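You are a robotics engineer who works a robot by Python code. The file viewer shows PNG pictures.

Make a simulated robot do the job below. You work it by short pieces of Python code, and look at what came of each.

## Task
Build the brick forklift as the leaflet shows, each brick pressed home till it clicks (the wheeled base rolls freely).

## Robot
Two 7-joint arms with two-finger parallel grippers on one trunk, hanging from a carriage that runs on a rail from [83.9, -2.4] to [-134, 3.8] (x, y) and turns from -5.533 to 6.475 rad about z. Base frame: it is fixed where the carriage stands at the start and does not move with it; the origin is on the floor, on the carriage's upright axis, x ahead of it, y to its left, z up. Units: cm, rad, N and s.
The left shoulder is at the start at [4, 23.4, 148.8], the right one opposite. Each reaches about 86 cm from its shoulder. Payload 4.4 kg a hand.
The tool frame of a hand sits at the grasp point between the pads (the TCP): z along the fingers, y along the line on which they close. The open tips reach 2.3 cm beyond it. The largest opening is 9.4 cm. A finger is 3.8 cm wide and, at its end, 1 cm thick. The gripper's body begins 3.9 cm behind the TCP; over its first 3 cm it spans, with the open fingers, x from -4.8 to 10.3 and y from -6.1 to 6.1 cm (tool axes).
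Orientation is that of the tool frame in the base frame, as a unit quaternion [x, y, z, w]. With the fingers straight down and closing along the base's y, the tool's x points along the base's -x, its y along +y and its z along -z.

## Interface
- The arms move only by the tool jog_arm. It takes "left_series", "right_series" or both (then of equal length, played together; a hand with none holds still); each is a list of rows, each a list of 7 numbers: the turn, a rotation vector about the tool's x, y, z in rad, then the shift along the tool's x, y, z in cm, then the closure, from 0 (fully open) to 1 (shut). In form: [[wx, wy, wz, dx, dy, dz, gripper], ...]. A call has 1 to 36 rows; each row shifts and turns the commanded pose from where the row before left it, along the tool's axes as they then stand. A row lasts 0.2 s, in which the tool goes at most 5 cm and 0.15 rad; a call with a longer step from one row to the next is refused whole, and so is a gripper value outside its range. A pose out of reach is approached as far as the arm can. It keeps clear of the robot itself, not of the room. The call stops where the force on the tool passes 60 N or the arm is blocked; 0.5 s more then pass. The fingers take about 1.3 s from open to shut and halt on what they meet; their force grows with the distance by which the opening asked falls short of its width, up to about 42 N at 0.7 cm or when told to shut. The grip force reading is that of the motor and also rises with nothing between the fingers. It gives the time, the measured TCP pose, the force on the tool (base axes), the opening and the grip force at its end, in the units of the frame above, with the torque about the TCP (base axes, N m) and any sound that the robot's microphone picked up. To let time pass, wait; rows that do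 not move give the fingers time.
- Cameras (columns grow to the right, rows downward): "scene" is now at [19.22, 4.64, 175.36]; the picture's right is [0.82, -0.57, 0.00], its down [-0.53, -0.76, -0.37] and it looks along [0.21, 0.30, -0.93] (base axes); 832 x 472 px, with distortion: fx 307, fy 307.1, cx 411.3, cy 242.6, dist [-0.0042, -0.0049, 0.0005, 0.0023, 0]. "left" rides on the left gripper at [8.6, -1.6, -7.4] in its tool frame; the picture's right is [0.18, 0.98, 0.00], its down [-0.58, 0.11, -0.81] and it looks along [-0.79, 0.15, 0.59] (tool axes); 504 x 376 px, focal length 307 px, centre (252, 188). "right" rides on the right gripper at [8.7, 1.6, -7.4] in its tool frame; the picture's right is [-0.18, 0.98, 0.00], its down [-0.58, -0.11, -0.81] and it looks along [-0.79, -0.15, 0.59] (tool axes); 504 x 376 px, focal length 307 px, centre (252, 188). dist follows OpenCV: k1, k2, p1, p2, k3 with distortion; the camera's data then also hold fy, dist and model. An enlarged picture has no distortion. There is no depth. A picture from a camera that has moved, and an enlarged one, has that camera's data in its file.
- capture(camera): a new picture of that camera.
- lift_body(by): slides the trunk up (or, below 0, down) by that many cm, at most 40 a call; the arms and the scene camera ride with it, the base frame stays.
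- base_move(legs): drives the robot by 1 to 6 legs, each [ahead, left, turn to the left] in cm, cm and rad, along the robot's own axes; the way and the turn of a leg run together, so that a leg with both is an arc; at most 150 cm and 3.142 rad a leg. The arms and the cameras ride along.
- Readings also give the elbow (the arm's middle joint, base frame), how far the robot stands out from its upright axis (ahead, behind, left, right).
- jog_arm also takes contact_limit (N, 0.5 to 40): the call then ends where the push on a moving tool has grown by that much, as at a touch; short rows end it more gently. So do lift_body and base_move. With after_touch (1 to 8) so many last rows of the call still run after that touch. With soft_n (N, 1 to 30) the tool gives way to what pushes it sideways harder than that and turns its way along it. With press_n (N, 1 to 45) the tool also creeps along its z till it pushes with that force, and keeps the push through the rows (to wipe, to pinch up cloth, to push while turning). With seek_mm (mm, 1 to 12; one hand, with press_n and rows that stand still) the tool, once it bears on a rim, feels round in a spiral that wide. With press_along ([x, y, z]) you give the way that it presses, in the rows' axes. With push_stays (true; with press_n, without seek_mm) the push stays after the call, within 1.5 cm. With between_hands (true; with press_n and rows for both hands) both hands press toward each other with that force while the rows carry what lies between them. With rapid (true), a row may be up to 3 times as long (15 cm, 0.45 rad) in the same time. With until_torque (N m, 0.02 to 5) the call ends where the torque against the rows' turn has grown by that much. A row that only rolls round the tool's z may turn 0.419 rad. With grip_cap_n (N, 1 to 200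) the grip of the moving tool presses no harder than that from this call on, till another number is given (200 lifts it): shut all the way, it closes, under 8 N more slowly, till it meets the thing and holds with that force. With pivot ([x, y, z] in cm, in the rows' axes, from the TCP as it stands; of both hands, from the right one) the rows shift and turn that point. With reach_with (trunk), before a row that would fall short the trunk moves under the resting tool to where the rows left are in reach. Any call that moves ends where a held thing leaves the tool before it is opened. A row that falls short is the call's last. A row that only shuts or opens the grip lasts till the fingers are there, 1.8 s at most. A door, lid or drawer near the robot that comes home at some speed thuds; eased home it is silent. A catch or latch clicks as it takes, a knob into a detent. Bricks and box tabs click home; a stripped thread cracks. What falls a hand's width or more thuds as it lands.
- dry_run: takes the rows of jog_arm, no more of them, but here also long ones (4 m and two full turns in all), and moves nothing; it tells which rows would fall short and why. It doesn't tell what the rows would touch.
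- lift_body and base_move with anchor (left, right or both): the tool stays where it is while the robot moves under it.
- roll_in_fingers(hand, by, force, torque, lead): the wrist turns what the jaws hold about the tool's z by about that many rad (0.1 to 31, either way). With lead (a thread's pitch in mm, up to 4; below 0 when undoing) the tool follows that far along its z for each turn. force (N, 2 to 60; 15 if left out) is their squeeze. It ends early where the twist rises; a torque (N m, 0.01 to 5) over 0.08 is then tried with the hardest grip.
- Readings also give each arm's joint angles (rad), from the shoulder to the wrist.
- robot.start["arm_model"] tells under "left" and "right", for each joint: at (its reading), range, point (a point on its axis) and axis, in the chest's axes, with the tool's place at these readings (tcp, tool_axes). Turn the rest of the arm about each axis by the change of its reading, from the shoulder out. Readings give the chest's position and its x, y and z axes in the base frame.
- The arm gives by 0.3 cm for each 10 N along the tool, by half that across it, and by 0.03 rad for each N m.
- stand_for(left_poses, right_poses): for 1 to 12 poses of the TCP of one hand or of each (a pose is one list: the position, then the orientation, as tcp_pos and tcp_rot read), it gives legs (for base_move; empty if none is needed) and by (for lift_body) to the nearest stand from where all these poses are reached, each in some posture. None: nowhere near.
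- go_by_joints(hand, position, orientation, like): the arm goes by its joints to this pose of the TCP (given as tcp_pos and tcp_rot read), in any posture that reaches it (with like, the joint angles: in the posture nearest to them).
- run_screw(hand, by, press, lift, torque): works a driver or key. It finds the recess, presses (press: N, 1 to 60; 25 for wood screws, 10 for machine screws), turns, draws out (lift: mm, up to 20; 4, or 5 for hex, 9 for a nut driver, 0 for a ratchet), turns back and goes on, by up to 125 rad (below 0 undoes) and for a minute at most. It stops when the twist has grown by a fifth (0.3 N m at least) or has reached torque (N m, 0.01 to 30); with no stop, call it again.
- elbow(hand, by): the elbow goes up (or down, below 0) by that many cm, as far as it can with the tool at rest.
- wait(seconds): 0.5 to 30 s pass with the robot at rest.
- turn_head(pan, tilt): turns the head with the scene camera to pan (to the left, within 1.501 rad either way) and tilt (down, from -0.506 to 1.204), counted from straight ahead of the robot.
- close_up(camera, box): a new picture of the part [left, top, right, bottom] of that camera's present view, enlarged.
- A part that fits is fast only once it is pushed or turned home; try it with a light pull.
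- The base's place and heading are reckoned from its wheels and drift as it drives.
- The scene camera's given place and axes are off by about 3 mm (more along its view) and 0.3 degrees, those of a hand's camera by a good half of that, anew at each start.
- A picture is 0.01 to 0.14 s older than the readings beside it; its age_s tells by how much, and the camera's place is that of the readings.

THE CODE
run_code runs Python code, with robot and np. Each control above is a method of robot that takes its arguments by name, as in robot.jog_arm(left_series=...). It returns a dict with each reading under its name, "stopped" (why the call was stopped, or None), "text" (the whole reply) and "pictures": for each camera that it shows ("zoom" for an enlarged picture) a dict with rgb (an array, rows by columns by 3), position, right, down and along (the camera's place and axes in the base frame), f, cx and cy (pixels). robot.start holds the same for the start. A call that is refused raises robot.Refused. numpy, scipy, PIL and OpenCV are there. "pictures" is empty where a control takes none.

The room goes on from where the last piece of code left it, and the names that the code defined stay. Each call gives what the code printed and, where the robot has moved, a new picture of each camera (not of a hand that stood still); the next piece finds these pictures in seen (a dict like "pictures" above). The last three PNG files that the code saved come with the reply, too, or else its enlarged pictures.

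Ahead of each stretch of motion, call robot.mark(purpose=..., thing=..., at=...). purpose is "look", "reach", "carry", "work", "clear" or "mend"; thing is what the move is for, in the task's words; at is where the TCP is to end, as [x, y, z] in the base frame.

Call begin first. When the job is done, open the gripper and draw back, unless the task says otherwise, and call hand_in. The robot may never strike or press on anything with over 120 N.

Request:
begin()

```text
The code runs in /workdir/runs/start0.
clock: 0.0
left_tcp_pos: [37.4, 50.22, 117.25]
left_tcp_rot: [0.001, 1.0, 0.0, 0.0]
left_wrist_force: [0.0, 0.1, -0.9]
left_torque: [0.0, -0.01, -0.01]
left_opening: 9.4
left_grasp_force: 0.1
left_joint angles: [-0.002, 0.738, 0.278, 1.916, 0.798, -2.007, 0.042]
left_elbow: [6.9, 49.19, 121.83]
right_tcp_pos: [50.94, 9.08, 118.22]
right_tcp_rot: [0.0, 1.0, 0.0, 0.0]
right_wrist_force: [0.2, -0.5, 1.2]
right_torque: [-0.01, 0.01, -0.01]
right_opening: 9.42
right_grasp_force: 0.2
right_joint angles: [0.981, -0.031, -1.145, 1.337, 0.876, -1.794, 1.155]
right_elbow: [35.68, -19.35, 128.85]
trunk travel left (down, up): [-62.5, 14.5]
robot x, y, heading: [0.09, -0.3, -0.003]
stands out: [56.0, 9.4, 57.6, 29.9]
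chest position: [-0.06, 0.05, 148.74]
chest axes: [[1.0, 0.0, 0.0], [0.0, 1.0, 0.0], [0.0, 0.0, 1.0]]
head pan, tilt: [0.965, 1.192]
at 0 s; pictures: scene, right, left
```

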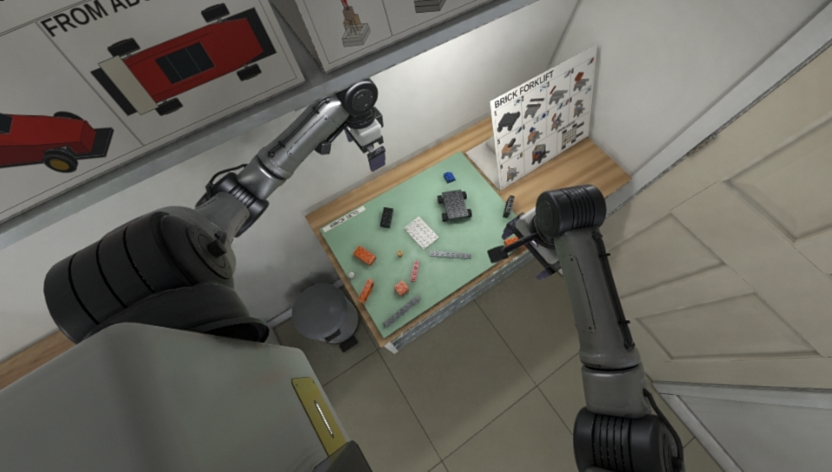

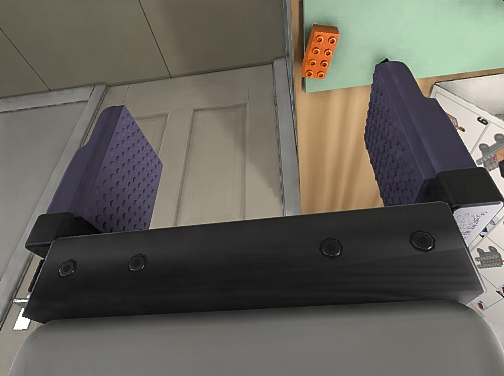

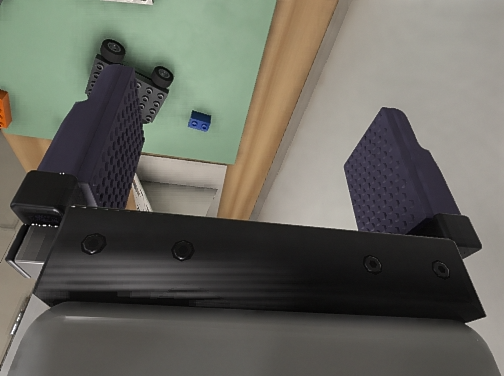

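```python
import os, json
from PIL import Image
print(os.getcwd())
for k,v in robot.start.items():
    if k not in ('pictures','text'): print(k, v)
for k,p in robot.start['pictures'].items():
    print(k, {a:b for a,b in p.items() if a!='rgb'})
r1=robot.close_up(camera='scene', box=[480,40,620,195])
Image.fromarray(r1['pictures']['zoom']['rgb']).save('leaf.png')
r2=robot.close_up(camera='scene', box=[310,140,540,350])
Image.fromarray(r2['pictures']['zoom']['rgb']).save('table.png')
print({a:b for a,b in r2['pictures']['zoom'].items() if a!='rgb'}, r2['pictures']['zoom']['rgb'].shape)
```

```text
/workdir/runs/start0
stopped None
clock 0.0
left_tcp_pos [37.4, 50.22, 117.25]
left_tcp_rot [0.001, 1.0, 0.0, 0.0]
left_wrist_force [0.0, 0.1, -0.9]
left_torque [0.0, -0.01, -0.01]
left_opening 9.4
left_grasp_force 0.1
left_joint angles [-0.002, 0.738, 0.278, 1.916, 0.798, -2.007, 0.042]
left_elbow [6.9, 49.19, 121.83]
right_tcp_pos [50.94, 9.08, 118.22]
right_tcp_rot [0.0, 1.0, 0.0, 0.0]
right_wrist_force [0.2, -0.5, 1.2]
right_torque [-0.01, 0.01, -0.01]
right_opening 9.42
right_grasp_force 0.2
right_joint angles [0.981, -0.031, -1.145, 1.337, 0.876, -1.794, 1.155]
right_elbow [35.68, -19.35, 128.85]
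trunk travel left (down, up) [-62.5, 14.5]
robot x, y, heading [0.09, -0.3, -0.003]
stands out [56.0, 9.4, 57.6, 29.9]
chest position [-0.06, 0.05, 148.74]
chest axes [[1.0, 0.0, 0.0], [0.0, 1.0, 0.0], [0.0, 0.0, 1.0]]
head pan, tilt [0.965, 1.192]
arm_model {'left': {'at': [-0.00227, 0.73897, 0.27698, 1.91724, 0.79709, -2.00678, 0.04259], 'range': [[-1.15192, 2.96706], [-0.40143, 2.56563], [-2.56563, 2.56563], [0.03491, 2.51327], [-2.86234, 2.86234], [-2.00713, 2.00713], [-3.00197, 3.00197]], 'point': [[4.0, 16.14, 0.0], [4.0, 23.43, 0.0], [3.98, 31.0, -8.3], [6.95, 49.29, -27.11], [17.4, 51.08, -24.7], [37.44, 50.23, -15.35], [37.44, 50.23, -20.85]], 'axis': [[0.0, -1.0, 0.0], [1.0, 0.0, -0.0023], [0.0017, -0.6735, 0.7392], [0.272, -0.711, -0.6484], [-0.9057, 0.0385, -0.4221], [-0.0425, -0.9991, 0.0], [0.0001, 0.0, 1.0]], 'slides': [False, False, False, False, False, False, False], 'tcp': [37.44, 50.23, -31.55], 'tool_axes': [[-1.0, -0.0001, 0.0001], [-0.0001, 1.0, 0.0], [-0.0001, 0.0, -1.0]]}, 'right': {'at': [0.98157, -0.03142, -1.14476, 1.33657, 0.87633, -1.79402, 1.15523], 'range': [[-1.15192, 2.96706], [-0.40143, 2.56563], [-2.56563, 2.56563], [0.03491, 2.51327], [-2.86234, 2.86234], [-2.00713, 2.00713], [-3.00197, 3.00197]], 'point': [[4.0, -16.14, 0.0], [4.0, -23.44, 0.0], [13.34, -23.08, -6.24], [35.76, -19.41, -19.68], [42.23, -10.68, -19.33], [50.93, 9.08, -14.44], [50.94, 9.08, -19.94]], 'axis': [[0.0, -1.0, 0.0], [-0.5557, 0.0, -0.8314], [0.8309, 0.0315, -0.5555], [0.5169, -0.4131, 0.7498], [0.3931, 0.8926, 0.2209], [0.9151, -0.4031, 0.0006], [0.0004, -0.0007, -1.0]], 'slides': [False, False, False, False, False, False, False], 'tcp': [50.94, 9.07, -30.64], 'tool_axes': [[-1.0, -0.0007, -0.0004], [-0.0007, 1.0, -0.0007], [0.0004, -0.0007, -1.0]]}}
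scene {'position': array([ 19.22,   4.64, 175.36]), 'right': array([ 0.8218, -0.5698,  0.    ]), 'down': array([-0.5295, -0.7637, -0.3693]), 'along': array([ 0.2104,  0.3035, -0.9293]), 'f': 307.0, 'cx': 411.3, 'cy': 242.6, 'fy': 307.1, 'dist': array([-0.0042, -0.0049,  0.0005,  0.0023,  0.    ]), 'model': 'radial', 'age_s': 0.107}
right {'position': array([ 42.15,  10.63, 125.71]), 'right': array([1.815e-01, 9.834e-01, 9.000e-04]), 'down': array([ 0.581 , -0.1079,  0.8067]), 'along': array([ 0.7934, -0.1458, -0.5909]), 'f': 306.9, 'cx': 252.0, 'cy': 188.0, 'age_s': 0.13}
left {'position': array([ 28.98,  48.47, 124.72]), 'right': array([-1.858e-01,  9.826e-01,  1.000e-04]), 'down': array([0.5803, 0.1097, 0.8069]), 'along': array([ 0.7929,  0.1499, -0.5906]), 'f': 306.9, 'cx': 252.0, 'cy': 188.0, 'age_s': 0.1}
{'position': array([ 19.22,   4.64, 175.36]), 'right': array([ 0.8218, -0.5698,  0.    ]), 'down': array([-0.5295, -0.7637, -0.3693]), 'along': array([ 0.2104,  0.3035, -0.9293]), 'f': 690.7, 'cx': 385.8, 'cy': 231.4, 'age_s': 0.107} (474, 832, 3)
at 0 s; pictures: leaf.png, table.png
```

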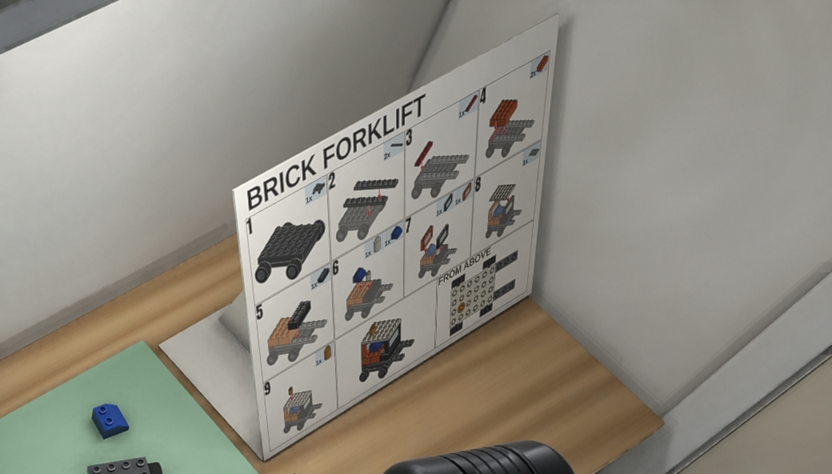

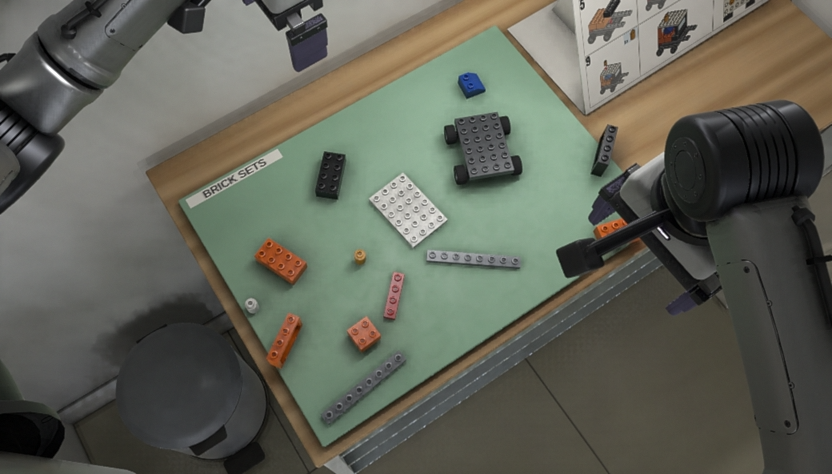

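```python
import cv2
def zoom(cam, box, name=None):
    r=robot.close_up(camera=cam, box=list(box))
    p=r['pictures']['zoom']
    if name: Image.fromarray(p['rgb']).save(name)
    return p
def proj(p, X):
    X=np.asarray(X,float); d=X-p['position']
    x=d@p['right']; y=d@p['down']; z=d@p['along']
    x=x/z;y=y/z
    if 'dist' in p and p['dist'] is not None:
        k1,k2,p1,p2,k3=p['dist']; r2=x*x+y*y
        s=1+k1*r2+k2*r2*r2+k3*r2**3
        x,y=x*s+2*p1*x*y+p2*(r2+2*x*x), y*s+p1*(r2+2*y*y)+2*p2*x*y
    return np.stack([p['cx']+p['f']*x, p['cy']+p.get('fy',p['f'])*y],-1)
def ray(p,uv):
    uv=np.asarray(uv,float)
    x=(uv[...,0]-p['cx'])/p['f']; y=(uv[...,1]-p['cy'])/p.get('fy',p['f'])
    if 'dist' in p and p['dist'] is not None:
        k1,k2,p1,p2,k3=p['dist']; x0,y0=x,y
        for _ in range(8):
            r2=x*x+y*y; s=1+k1*r2+k2*r2*r2+k3*r2**3
            x,y=(x0-2*p1*x*y-p2*(r2+2*x*x))/s,(y0-p1*(r2+2*y*y)-2*p2*x*y)/s
    return x[...,None]*p['right']+y[...,None]*p['down']+p['along']
def atz(p,uv,z):
    d=ray(p,uv); t=(z-p['position'][2])/d[...,2]
    return p['position']+t[...,None]*d
zs=[]
for i,b in enumerate([[485,45,605,105],[485,85,605,145],[485,130,605,190]]):
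    p=zoom('scene',b,f'l{i}.png'); zs.append(p); print(p['f'],p['cx'],p['cy'],p['rgb'].shape)
```

```text
2121.0 -508.4 1398.1 (474, 832, 3)
2125.5 -509.5 1121.6 (474, 832, 3)
2130.2 -510.6 810.5 (474, 832, 3)
at 0 s; pictures: l0.png, l1.png, l2.png
```

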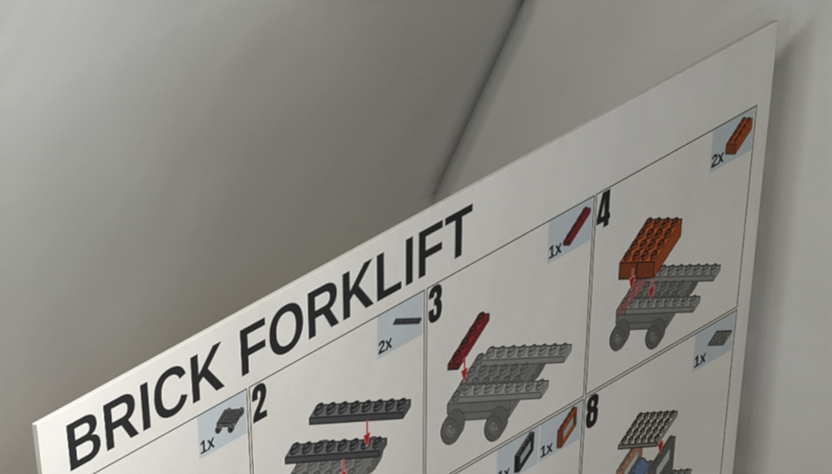

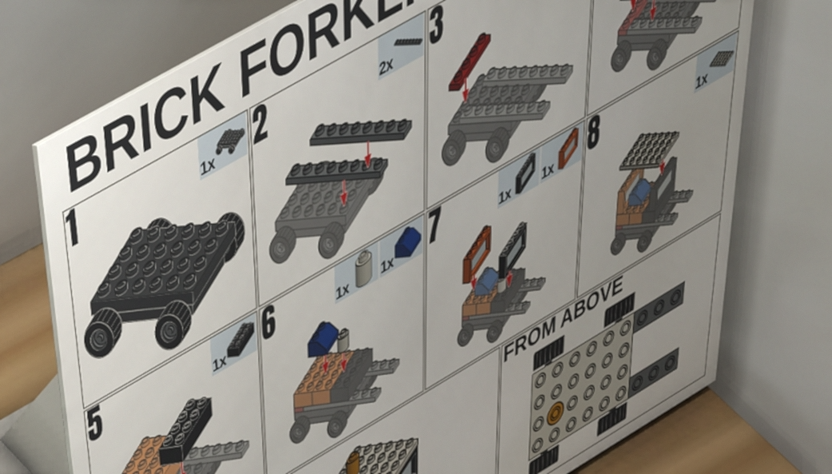

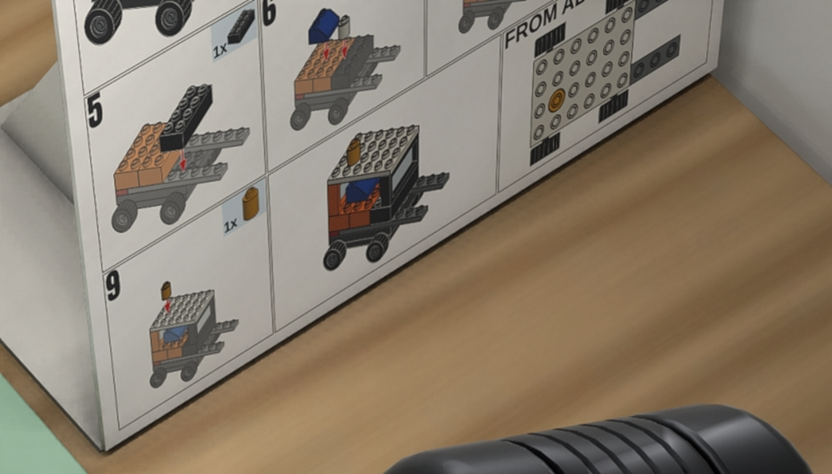

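```python
def tri(obs):
    A=np.zeros((3,3));b=np.zeros(3)
    for p,uv in obs:
        d=ray(p,uv);d=d/np.linalg.norm(d);M=np.eye(3)-np.outer(d,d);A+=M;b+=M@p['position']
    X=np.linalg.solve(A,b)
    return X,[np.round(proj(p,X)-np.array(uv),1) for p,uv in obs]
S=robot.start['pictures']
T0=r2['pictures']['zoom'];L0=r1['pictures']['zoom']
print('mat corner',tri([(T0,(498,26)),(S['left'],(235,163))]))
print('blue',tri([(T0,(470,81)),(S['left'],(200,121))]))
for uv in [(264,460),(531,295)]:
    print(atz(L0,uv,75))
zl=zoom('left',[60,20,260,170],'zl.png')
zr=zoom('right',[260,0,400,110],'zr.png')
```

```text
mat corner (array([75.17117511, 53.58976281, 84.31306134]), [array([ 0.1, -1.9]), array([-0.8, -1.2])])
blue (array([63.71792128, 46.47280441, 86.5923896 ]), [array([-0.1,  0.3]), array([0.1, 0.2])])
[81.48181751 35.68351005 75.        ]
[127.83960013  34.70443559  75.        ]
at 0 s; pictures: zl.png, zr.png
```

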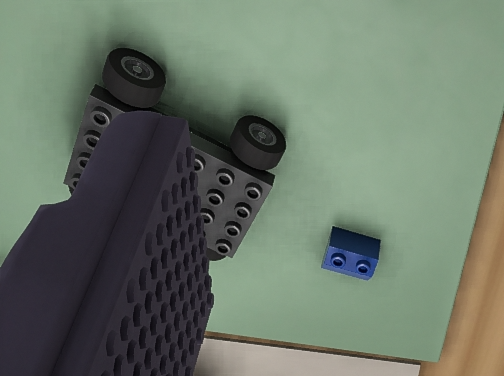

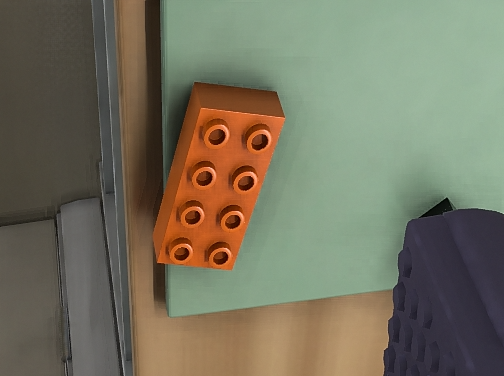

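```python
BL=atz(L0,(264,460),84.5);BR=atz(L0,(531,295),84.5);print(BL,BR)
# homography leaflet: corners in L0
src=np.array([(233,189),(559,14),(531,295),(264,460)],np.float32)
W,H=1600,1150
Hm=cv2.getPerspectiveTransform(np.array([(0,0),(W,0),(W,H),(0,H)],np.float32),src)
gx,gy=np.meshgrid(np.arange(W),np.arange(H))
uv=cv2.perspectiveTransform(np.stack([gx,gy],-1).astype(np.float32),Hm)
D=ray(L0,uv)
out=np.zeros((H,W,3));wt=np.zeros((H,W))
tiles=[]
for y in (40,70,100,130):
  for x in (485,):
    for rep in range(3):
      tiles.append(zoom('scene',[x,y+rep*3,x+120,y+60+rep*3]))
for p in tiles:
    q=proj(p,p['position']+D).astype(np.float32)
    im=cv2.remap(p['rgb'],q[...,0],q[...,1],cv2.INTER_CUBIC).astype(float)
    w=np.clip(np.minimum(np.minimum(q[...,0],831-q[...,0]),np.minimum(q[...,1],473-q[...,1]))-2,0,30)
    out+=im*w[...,None];wt+=w
out/=np.maximum(wt,1e-6)[...,None]
leafR=np.clip(out*1.25,0,255).astype(np.uint8)
Image.fromarray(leafR).save('leafR.png')
```

```text
[75.58816201 32.74495539 84.5       ] [117.55775277  31.85855936  84.5       ]
at 0 s; pictures: leafR.png
```

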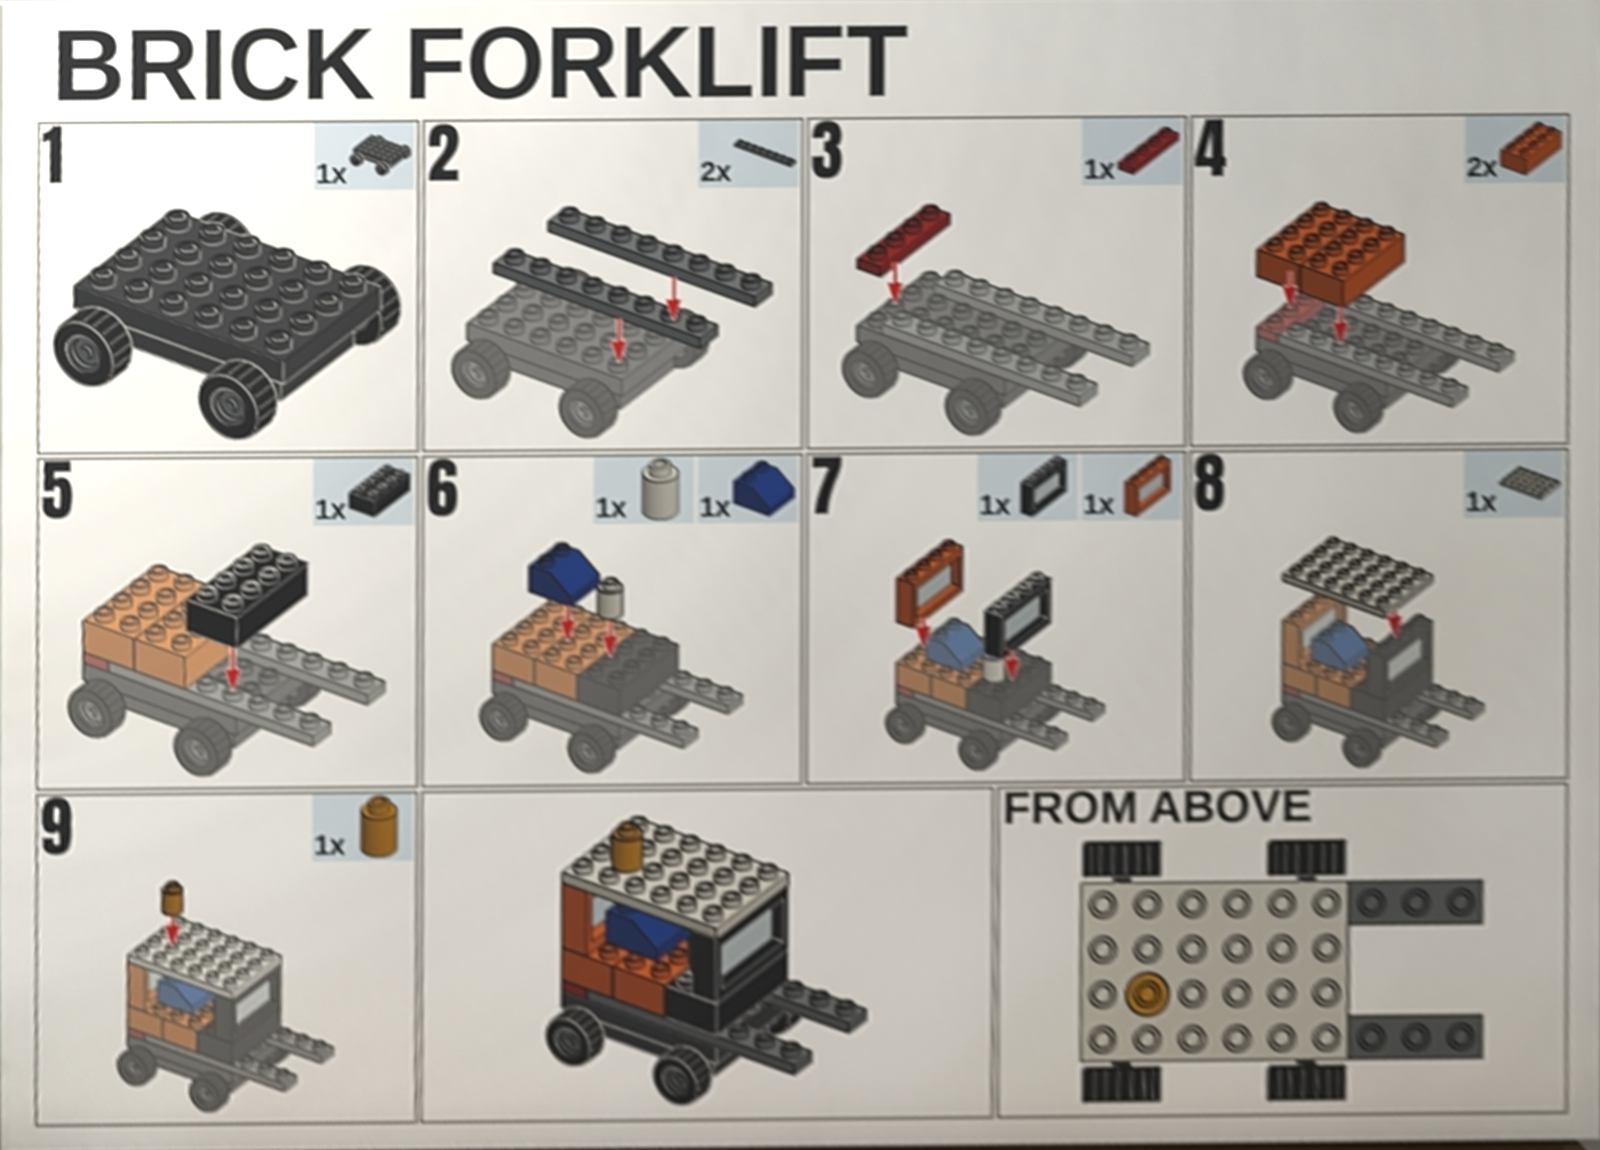

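```python
im=Image.fromarray(leafR)
im.crop((430,450,1190,790)).resize((1900,850),Image.LANCZOS).save('a.png')
im.crop((500,790,900,1120)).resize((1200,990),Image.LANCZOS).save('b.png')
def ortho(ps,x0,x1,y0,y1,z,s=20):
    # picture: right = +x, up = +y
    xs=np.arange(x0,x1,1/s);ys=np.arange(y1,y0,-1/s)
    gx,gy=np.meshgrid(xs,ys);P=np.stack([gx,gy,np.full_like(gx,z)],-1)
    out=np.zeros(gx.shape+(3,));wt=np.zeros(gx.shape)
    for p in ps:
        q=proj(p,P).astype(np.float32);h,w_=p['rgb'].shape[:2]
        im=cv2.remap(p['rgb'],q[...,0],q[...,1],cv2.INTER_CUBIC).astype(float)
        w=np.clip(np.minimum(np.minimum(q[...,0],w_-1-q[...,0]),np.minimum(q[...,1],h-1-q[...,1]))-2,0,30)
        out+=im*w[...,None];wt+=w
    out/=np.maximum(wt,1e-6)[...,None]
    return np.clip(out,0,255).astype(np.uint8)
def grid(im,x0,x1,y0,y1,s,step=5):
    im=im.copy()
    for x in np.arange(np.ceil(x0/step)*step,x1,step):
        u=int(round((x-x0)*s));cv2.line(im,(u,0),(u,10),(255,255,0),1);cv2.putText(im,f'{x:g}',(u+2,22),0,0.45,(255,255,0),1)
        for y in np.arange(np.ceil(y0/step)*step,y1,step):
            v=int(round((y1-y)*s));cv2.drawMarker(im,(u,v),(255,255,0),cv2.MARKER_CROSS,5,1)
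    for y in np.arange(np.ceil(y0/step)*step,y1,step):
        v=int(round((y1-y)*s));cv2.line(im,(0,v),(10,v),(255,255,0),1);cv2.putText(im,f'{y:g}',(12,v+4),0,0.45,(255,255,0),1)
    return im
TT=[zoom('scene',[x,y,x+135,y+76]) for x in (310,410) for y in (140,185,230,275)]
o=ortho(TT,12,80,8,58,85.8,24)
Image.fromarray(grid(o,12,80,8,58,24)).save('c.png')
```

```text
at 0 s; pictures: a.png, b.png, c.png
```

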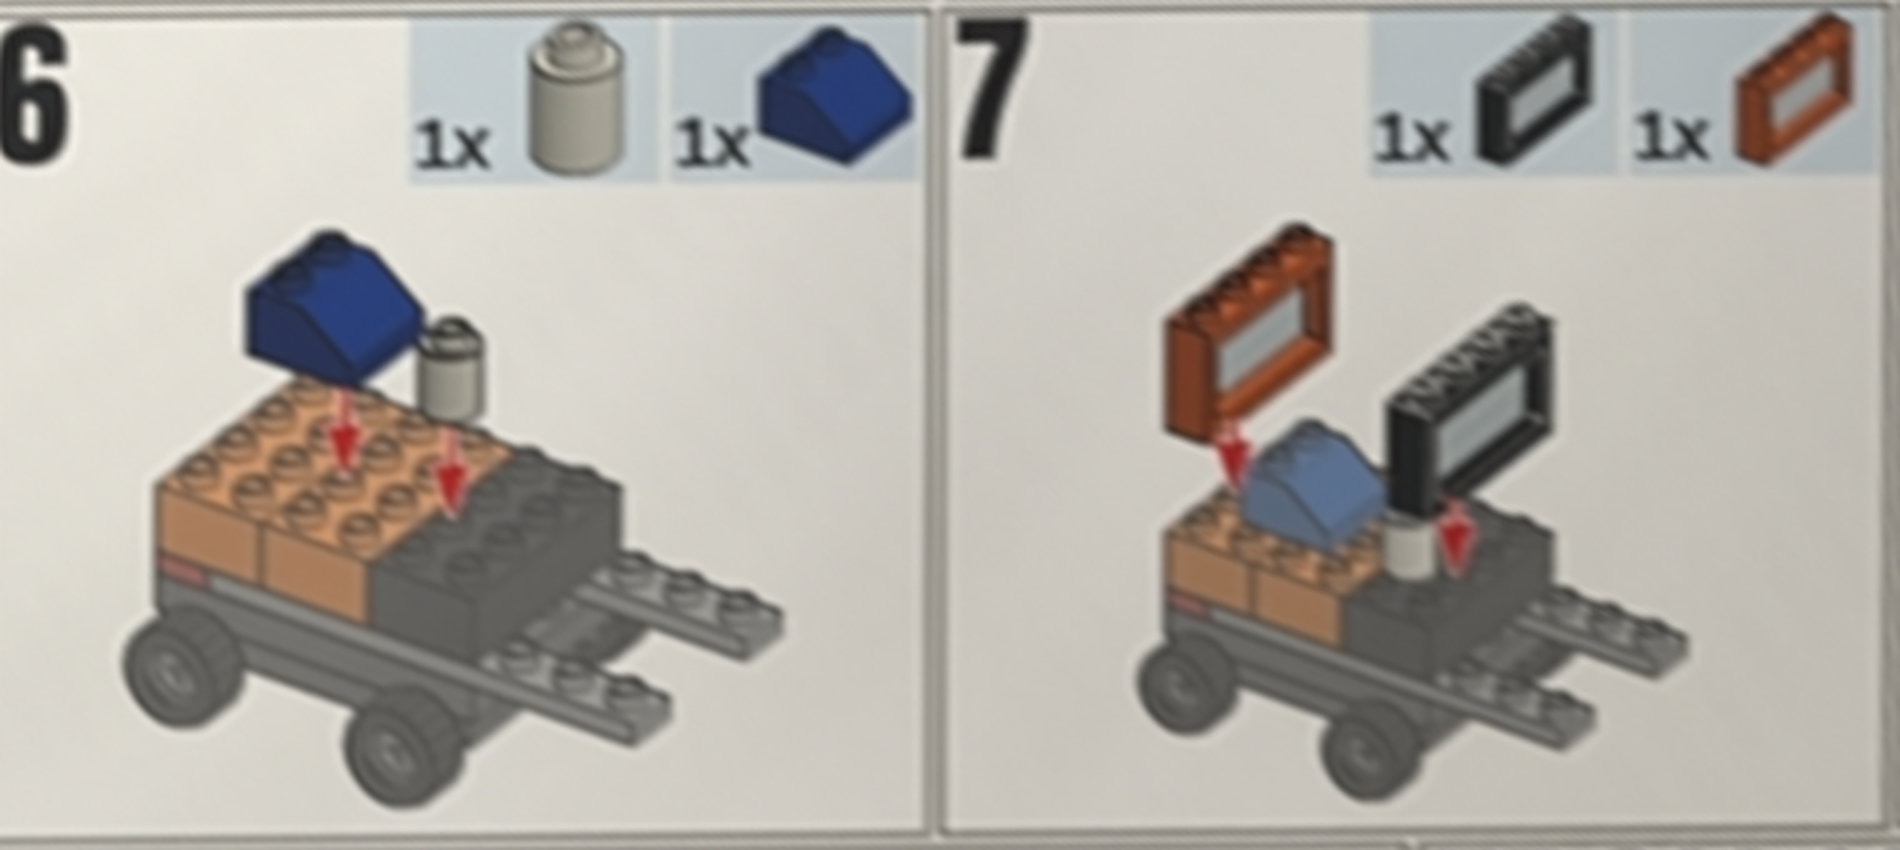

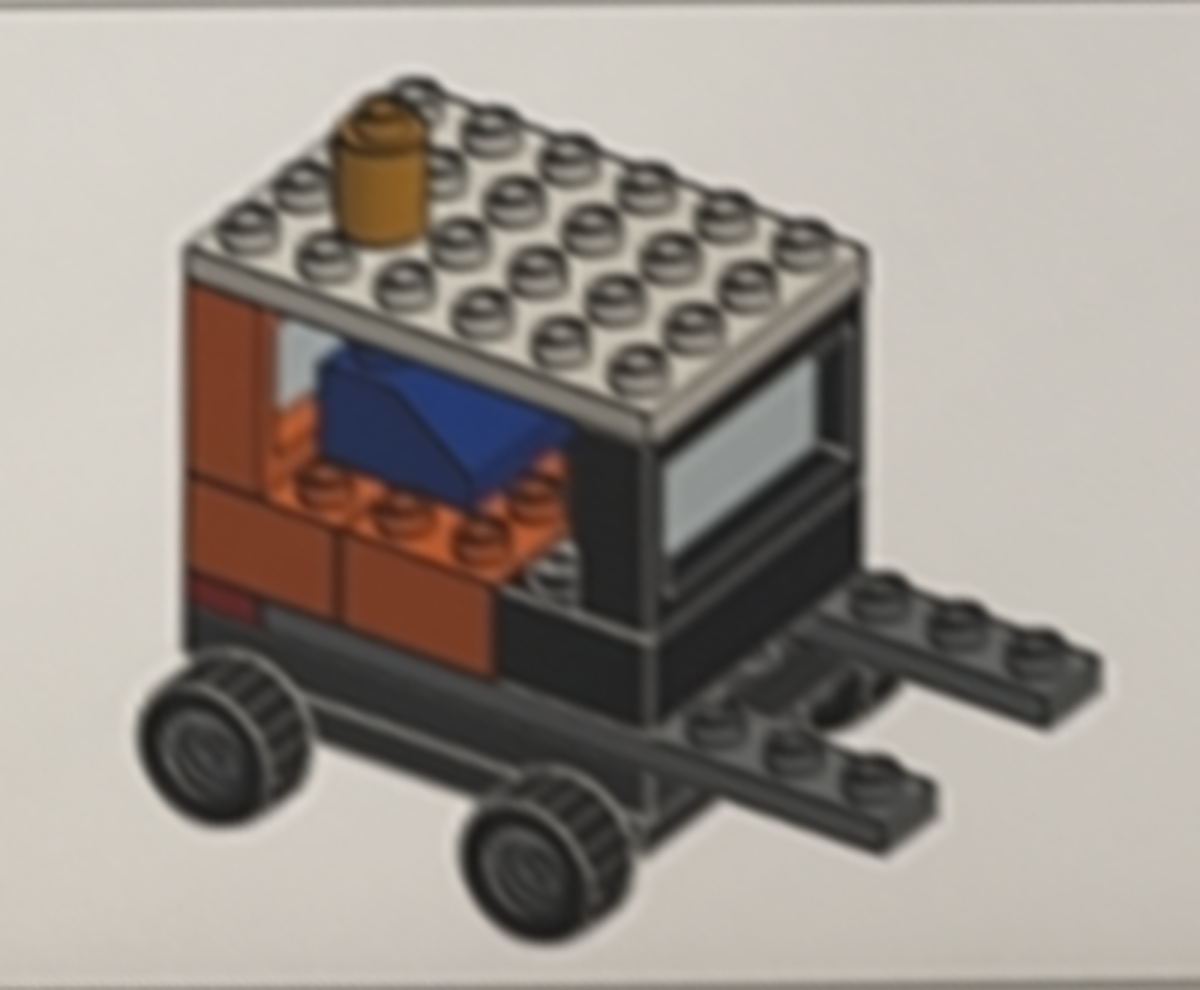

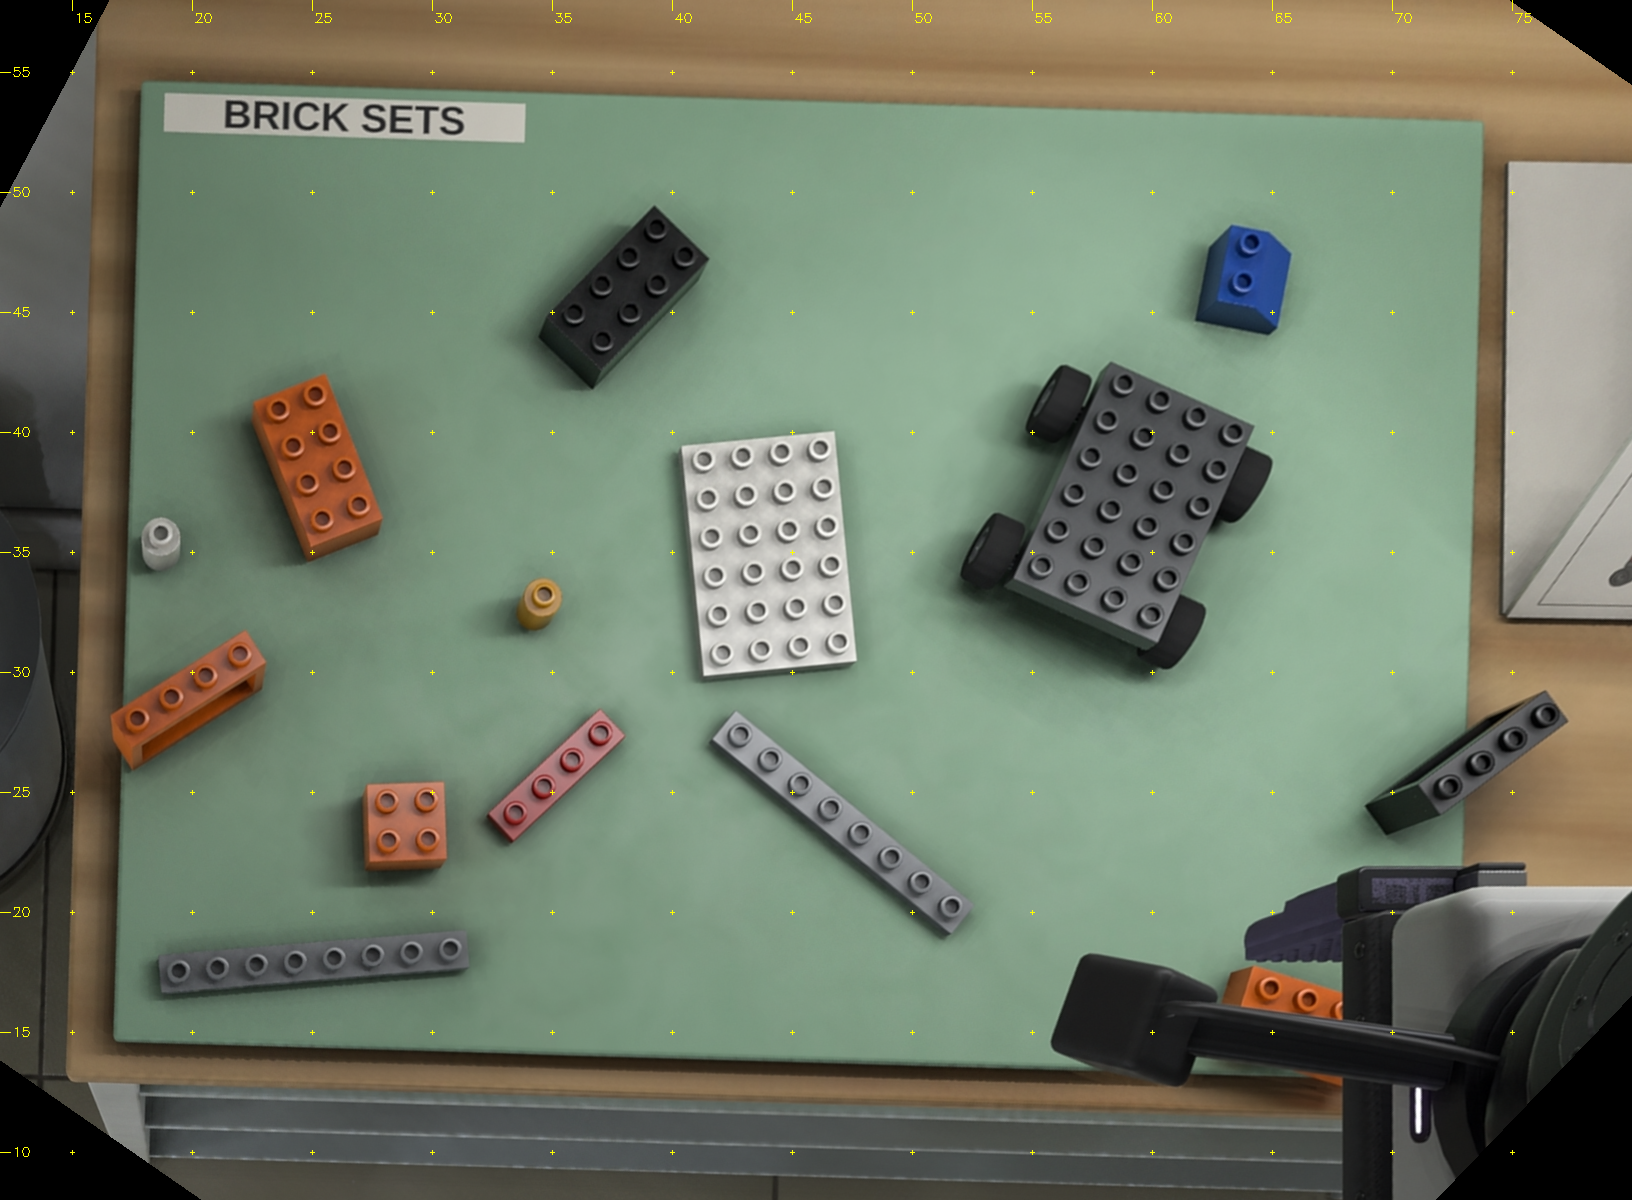

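```python
p1=zoom('scene',[320,105,420,175],'a.png')
p2=zoom('scene',[490,205,590,285],'b.png')
p3=zoom('left',[320,90,490,240],'c.png')
for p in (p1,p2,p3): print(p['f'],p['cx'],p['cy'])
```

```text
2063.8 695.3 927.8
1817.5 -344.6 222.9
769.2 -127.7 245.7
at 0 s; pictures: a.png, b.png, c.png
```

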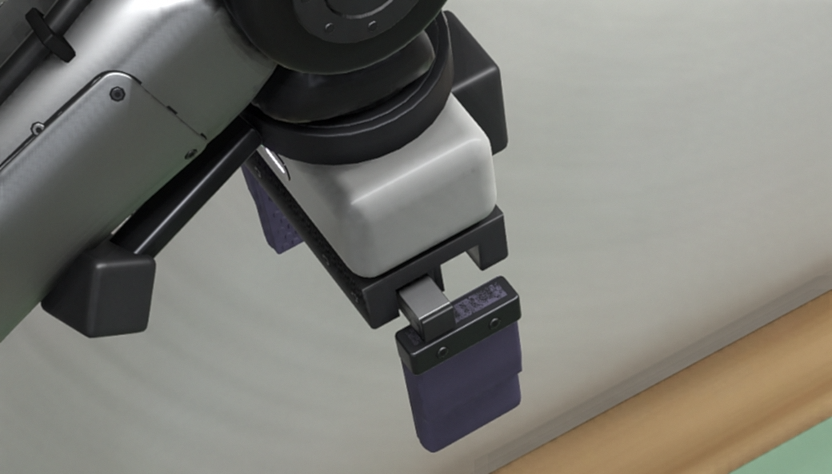

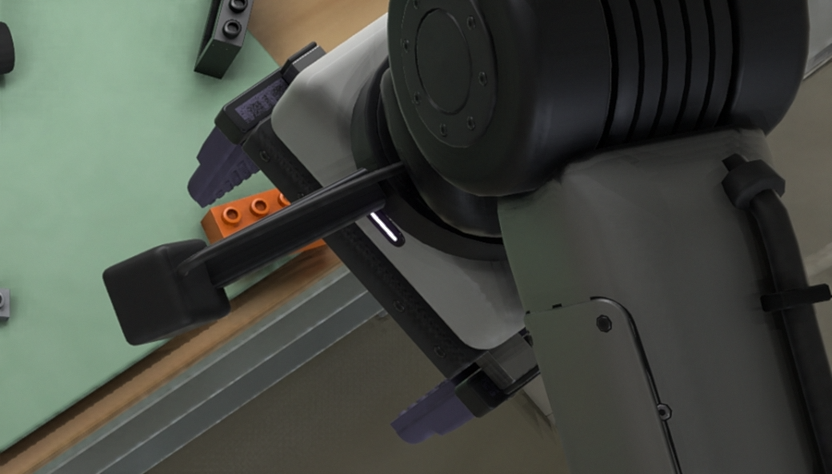

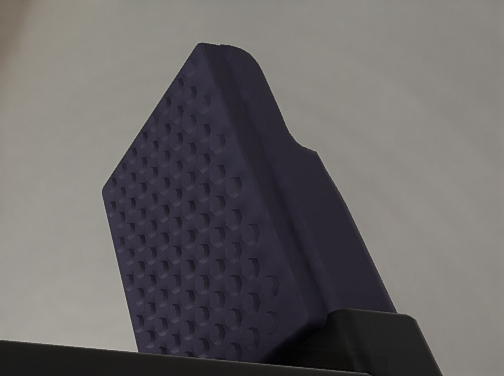

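```python
from scipy.spatial.transform import Rotation as Rot
st=robot.start
def pose(r,h): return np.array(r[h+'_tcp_pos']),Rot.from_quat(r[h+'_tcp_rot']).as_matrix()
t,R=pose(st,'left')
def onplane(p,uv,P0,n):
    d=ray(p,uv);s=((P0-p['position'])@n)/(d@n);return p['position']+np.asarray(s)[...,None]*d
for uv in [(200,43),(103,190),(140,352),(262,362),(215,150),(240,240)]:
    print(uv,(onplane(p3,uv,t+R[:,1]*4.7,R[:,1])-t)@R)
for h in ('left','right'):
    t,R=pose(st,h);p=S[h]
    print(h,(p['position']-t)@R,p['right']@R,p['down']@R,p['along']@R)
def Rdown(a):
    # tool x points along world angle a (deg), fingers down
    a=np.radians(a);x=np.array([np.cos(a),np.sin(a),0]);z=np.array([0,0,-1.]);return np.stack([x,np.cross(z,x),z],1)
def PQ(p,a): return list(map(float,p))+list(map(float,Rot.from_matrix(Rdown(a)).as_quat()))
print(robot.stand_for(left_poses=[PQ((19,34,87),246),PQ((25,18,87),200),PQ((59,36,90),246)],right_poses=[PQ((71,25,89),300),PQ((66,15,88),260),PQ((59,36,90),246),PQ((64,46,88),350)]))
try: print(robot.dry_run(left_series=[[0,0,0,5,-20,0,0]])) 
except Exception as e: print(e)
```

```text
(200, 43) [1.72222015 4.7        2.13580219]
(103, 190) [-1.83302116  4.7         2.11106476]
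(140, 352) [-1.84890366  4.7        -1.37935393]
(262, 362) [ 0.7909858   4.7        -2.91953419]
(215, 150) [1.25865891 4.7        0.29676253]
(240, 240) [ 1.1327256   4.7        -1.24992292]
left [ 8.41648316 -1.76683648 -7.47      ] [ 1.87764826e-01  9.82226435e-01 -1.00000000e-04] [-0.58007944  0.11086038 -0.8069    ] [-0.79259861  0.1514855   0.5906    ]
right [ 8.79  1.55 -7.49] [-1.815e-01  9.834e-01 -9.000e-04] [-0.581  -0.1079 -0.8067] [-0.7934 -0.1458  0.5909]
{'stopped': None, 'text': 'legs: [[50.32, -1.43, 0.0], [0.0, 0.0, 1.571]]\nby: -10.0', 'legs': [[50.32, -1.43, 0.0], [0.0, 0.0, 1.571]], 'by': -10.0, 'pictures': {}}
{'stopped': None, 'text': 'every row is in reach', 'every row is in reach': '', 'pictures': {}}
at 0 s; pictures: scene
```

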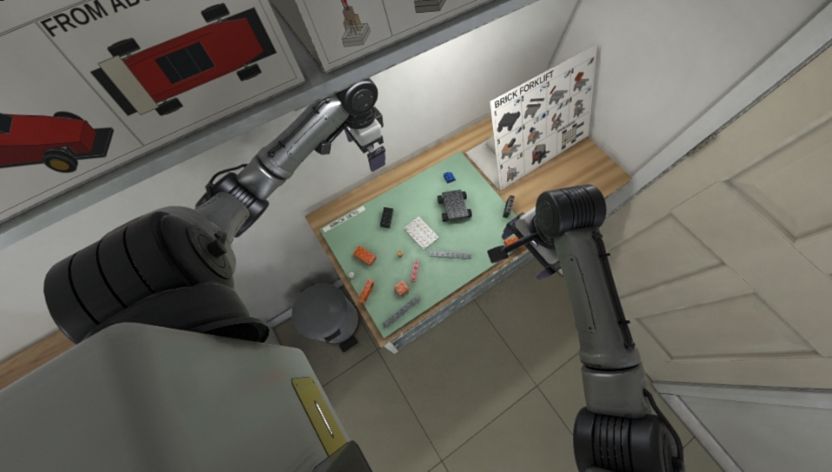

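```python
from scipy.optimize import least_squares
AM=st['arm_model']
def fk(h,q):
    m=AM[h];Rm=np.eye(3);tm=np.zeros(3);pts=[]
    for i in range(7):
        p=np.array(m['point'][i]);a=np.array(m['axis'][i])
        pts.append(Rm@p+tm)
        Ri=Rot.from_rotvec(a/np.linalg.norm(a)*(q[i]-m['at'][i])).as_matrix()
        tm=Rm@(p-Ri@p)+tm;Rm=Rm@Ri
    return Rm@np.array(m['tcp'])+tm,Rm@np.array(m['tool_axes']).T,np.array(pts)
def Rz(a): return Rot.from_rotvec([0,0,a]).as_matrix()
def ik(h,P,R,chest,head,q0=None):
    Rc=Rz(head);Pl=Rc.T@(np.array(P)-chest);Rl=Rc.T@R
    rg=np.array(AM[h]['range']);mid=rg.mean(1);hw=(rg[:,1]-rg[:,0])/2
    if q0 is None:q0=np.array(AM['left']['at'])*(1 if h=='left' else np.array([1,1,1,1,1,1,1]))
    def f(q):
        p,r,_=fk(h,q);return np.r_[p-Pl,20*Rot.from_matrix(r.T@Rl).as_rotvec(),0.05*((q-mid)/hw)**3]
    s=least_squares(f,np.clip(q0,rg[:,0]+.01,rg[:,1]-.01),bounds=(rg[:,0],rg[:,1]))
    p,r,pts=fk(h,s.x);return s.x,np.linalg.norm(s.fun[:6]),Rc@pts[3]+chest
np.set_printoptions(precision=3,suppress=True,linewidth=160)
G={'left':[((27.4,18,88),184.6),((27.4,18,100),184.6),((45,25,88),321),((35,25,88),132),((25,38,89),202),((38,45,89),315),((19,35,89),246),((20,29,91),212),((60,40,91),246),((60,40,91),156),((60,40,91),66),((63.5,45.7,88.5),170),((59,36,102),246)],
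 'right':[((45,25,88),321),((66,15,89),255),((66,15,100),255),((63.5,45.7,88.5),350),((71.5,25,91),216),((60,40,91),246),((57,31,95),336),((76,20,102),290)]}
for cz in (148.7,141):
  print(cz)
  for h in G:
    for P,a in G[h]:
        q0=np.array([0,0.74,0.28,1.9,0.8,-1.5,0]) if h=='left' else np.array([0,0.74,-0.28,1.9,0.8,-1.5,0])
        q,e,el=ik(h,P,Rdown(a),np.array([50,-1.4,cz]),1.543,q0)
        print(h,P,a,q.round(2),round(e,2),el.round(0))
print(atz(T0,(145,170),85), atz(S['scene'],(490,112),85))
B0=atz(L0,(264,460),85);B1=atz(L0,(531,295),85);print(B0,B1)
for uv in [(233,189),(559,14)]:
    print([atz(L0,uv,z) for z in (112,115,118)])
```

```text
148.7
left (27.4, 18, 88) 184.6 [ 0.06  0.81 -1.23  1.87  0.34 -1.12 -0.29] 0.0 [  2.   7. 121.]
left (27.4, 18, 100) 184.6 [ 0.25  0.99 -1.36  2.26  0.43 -1.34 -0.13] 0.0 [ -3.  10. 126.]
left (45, 25, 88) 321 [ 0.06  0.29 -0.99  1.62  0.21 -1.42  1.89] 0.0 [ 19.   7. 112.]
left (35, 25, 88) 132 [ 0.29  0.62 -1.34  1.73  0.45 -1.22 -1.18] 0.0 [  8.  14. 118.]
left (25, 38, 89) 202 [ 0.46  0.71 -1.23  1.49  0.76 -1.1  -0.32] 0.0 [  5.  18. 122.]
left (38, 45, 89) 315 [ 0.59  0.36 -1.23  1.2   0.73 -1.2   1.65] 0.0 [ 17.  24. 119.]
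left (19, 35, 89) 246 [ 0.36  0.83 -1.15  1.55  0.77 -1.04  0.38] 0.0 [  1.  15. 124.]
left (20, 29, 91) 212 [ 0.26  0.92 -1.17  1.77  0.66 -1.07 -0.05] 0.0 [ -1.  12. 125.]
left (60, 40, 91) 246 [ 0.69 -0.07 -1.48  0.99  0.73 -1.23  0.77] 0.0 [ 33.  27. 120.]
left (60, 40, 91) 156 [ 0.69 -0.07 -1.48  0.99  0.73 -1.23 -0.8 ] 0.0 [ 33.  27. 120.]
left (60, 40, 91) 66 [ 0.18 -0.4  -0.26  1.1  -0.24 -1.36  3.  ] 3.87 [ 42.  12. 116.]
left (63.5, 45.7, 88.5) 170 [ 0.78 -0.4  -1.57  0.26  1.01 -0.94 -0.88] 0.97 [ 45.  26. 125.]
left (59, 36, 102) 246 [ 0.92  0.09 -1.68  1.52  0.92 -1.4   1.13] 0.0 [ 27.  33. 126.]
right (45, 25, 88) 321 [ 0.41  0.11 -1.5   1.4   0.43 -1.34  0.47] 0.0 [ 75.  17. 114.]
right (66, 15, 89) 255 [ 0.01  0.65 -1.21  1.9   0.24 -1.29  1.44] 0.0 [ 94.   3. 117.]
right (66, 15, 100) 255 [ 0.24  0.78 -1.41  2.26  0.35 -1.52  1.67] 0.0 [ 98.   9. 121.]
right (63.5, 45.7, 88.5) 350 [ 0.66  0.32 -1.32  1.11  0.8  -1.14 -0.57] 0.0 [ 83.  25. 120.]
right (71.5, 25, 91) 216 [ 0.06  0.67 -0.96  1.84  0.44 -1.32  1.85] 0.0 [ 95.   5. 118.]
right (60, 40, 91) 246 [ 0.62  0.37 -1.38  1.39  0.72 -1.25  1.46] 0.0 [ 85.  23. 120.]
right (57, 31, 95) 336 [ 0.65  0.44 -1.57  1.73  0.67 -1.35  0.22] 0.0 [ 87.  23. 121.]
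right (76, 20, 102) 290 [ 0.35  1.05 -1.35  2.27  0.56 -1.31  0.91] 0.0 [105.   9. 129.]
141
left (27.4, 18, 88) 184.6 [ 0.16  0.93 -1.3   2.13  0.39 -1.27 -0.19] 0.0 [ -1.   9. 117.]
left (27.4, 18, 100) 184.6 [ 0.46  1.07 -1.48  2.48  0.54 -1.46 -0.01] 0.0 [ -4.  14. 123.]
left (45, 25, 88) 321 [ 0.22  0.4  -1.17  1.88  0.36 -1.59  2.1 ] 0.0 [ 15.  12. 107.]
left (35, 25, 88) 132 [ 0.46  0.72 -1.48  1.99  0.54 -1.34 -1.03] 0.0 [  5.  18. 114.]
left (25, 38, 89) 202 [ 0.61  0.84 -1.34  1.75  0.84 -1.2  -0.18] 0.0 [  1.  20. 119.]
left (38, 45, 89) 315 [ 0.73  0.48 -1.36  1.47  0.85 -1.3   1.82] 0.0 [ 13.  27. 116.]
left (19, 35, 89) 246 [ 0.48  0.98 -1.25  1.8   0.84 -1.14  0.5 ] 0.0 [ -2.  16. 121.]
left (20, 29, 91) 212 [ 0.39  1.06 -1.25  2.01  0.74 -1.17  0.05] 0.0 [ -4.  13. 122.]
left (60, 40, 91) 246 [ 0.86  0.02 -1.59  1.28  0.88 -1.35  0.95] 0.0 [ 30.  31. 116.]
left (60, 40, 91) 156 [ 0.86  0.02 -1.6   1.28  0.89 -1.35 -0.62] 0.0 [ 30.  31. 116.]
left (60, 40, 91) 66 [ 0.14 -0.4  -0.35  1.37 -0.26 -1.61  3.  ] 3.85 [ 43.  10. 108.]
left (63.5, 45.7, 88.5) 170 [ 0.84 -0.19 -1.49  0.8   0.89 -1.24 -0.64] 0.0 [ 38.  30. 117.]
left (59, 36, 102) 246 [ 1.14  0.1  -1.76  1.69  1.11 -1.41  1.28] 0.0 [ 27.  37. 125.]
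right (45, 25, 88) 321 [ 0.64  0.16 -1.68  1.66  0.62 -1.45  0.7 ] 0.0 [ 77.  24. 111.]
right (66, 15, 89) 255 [ 0.15  0.75 -1.34  2.16  0.31 -1.46  1.59] 0.0 [ 97.   6. 112.]
right (66, 15, 100) 255 [ 0.54  0.8  -1.63  2.48  0.49 -1.64  1.89] 0.0 [ 99.  16. 117.]
right (63.5, 45.7, 88.5) 350 [ 0.8   0.44 -1.46  1.4   0.91 -1.25 -0.4 ] 0.0 [ 88.  27. 117.]
right (71.5, 25, 91) 216 [ 0.23  0.82 -1.11  2.08  0.55 -1.43  2.04] 0.0 [ 99.   9. 114.]
right (60, 40, 91) 246 [ 0.8   0.47 -1.51  1.63  0.85 -1.34  1.62] 0.0 [ 88.  27. 117.]
right (57, 31, 95) 336 [ 0.88  0.48 -1.71  1.94  0.82 -1.41  0.4 ] 0.0 [ 89.  28. 119.]
right (76, 20, 102) 290 [ 0.56  1.14 -1.45  2.47  0.68 -1.41  1.  ] 0.0 [107.  11. 126.]
[16.293 62.097 85.   ] [94.833 61.134 85.   ]
[75.278 32.59  85.   ] [117.017  31.709  85.   ]
[array([ 74.672,  47.148, 112.   ]), array([ 72.046,  45.135, 115.   ]), array([ 69.421,  43.123, 118.   ])]
[array([115.824,  46.285, 112.   ]), array([111.25 ,  44.313, 115.   ]), array([106.676,  42.341, 118.   ])]
at 0 s; pictures: none, as the robot has not moved
```

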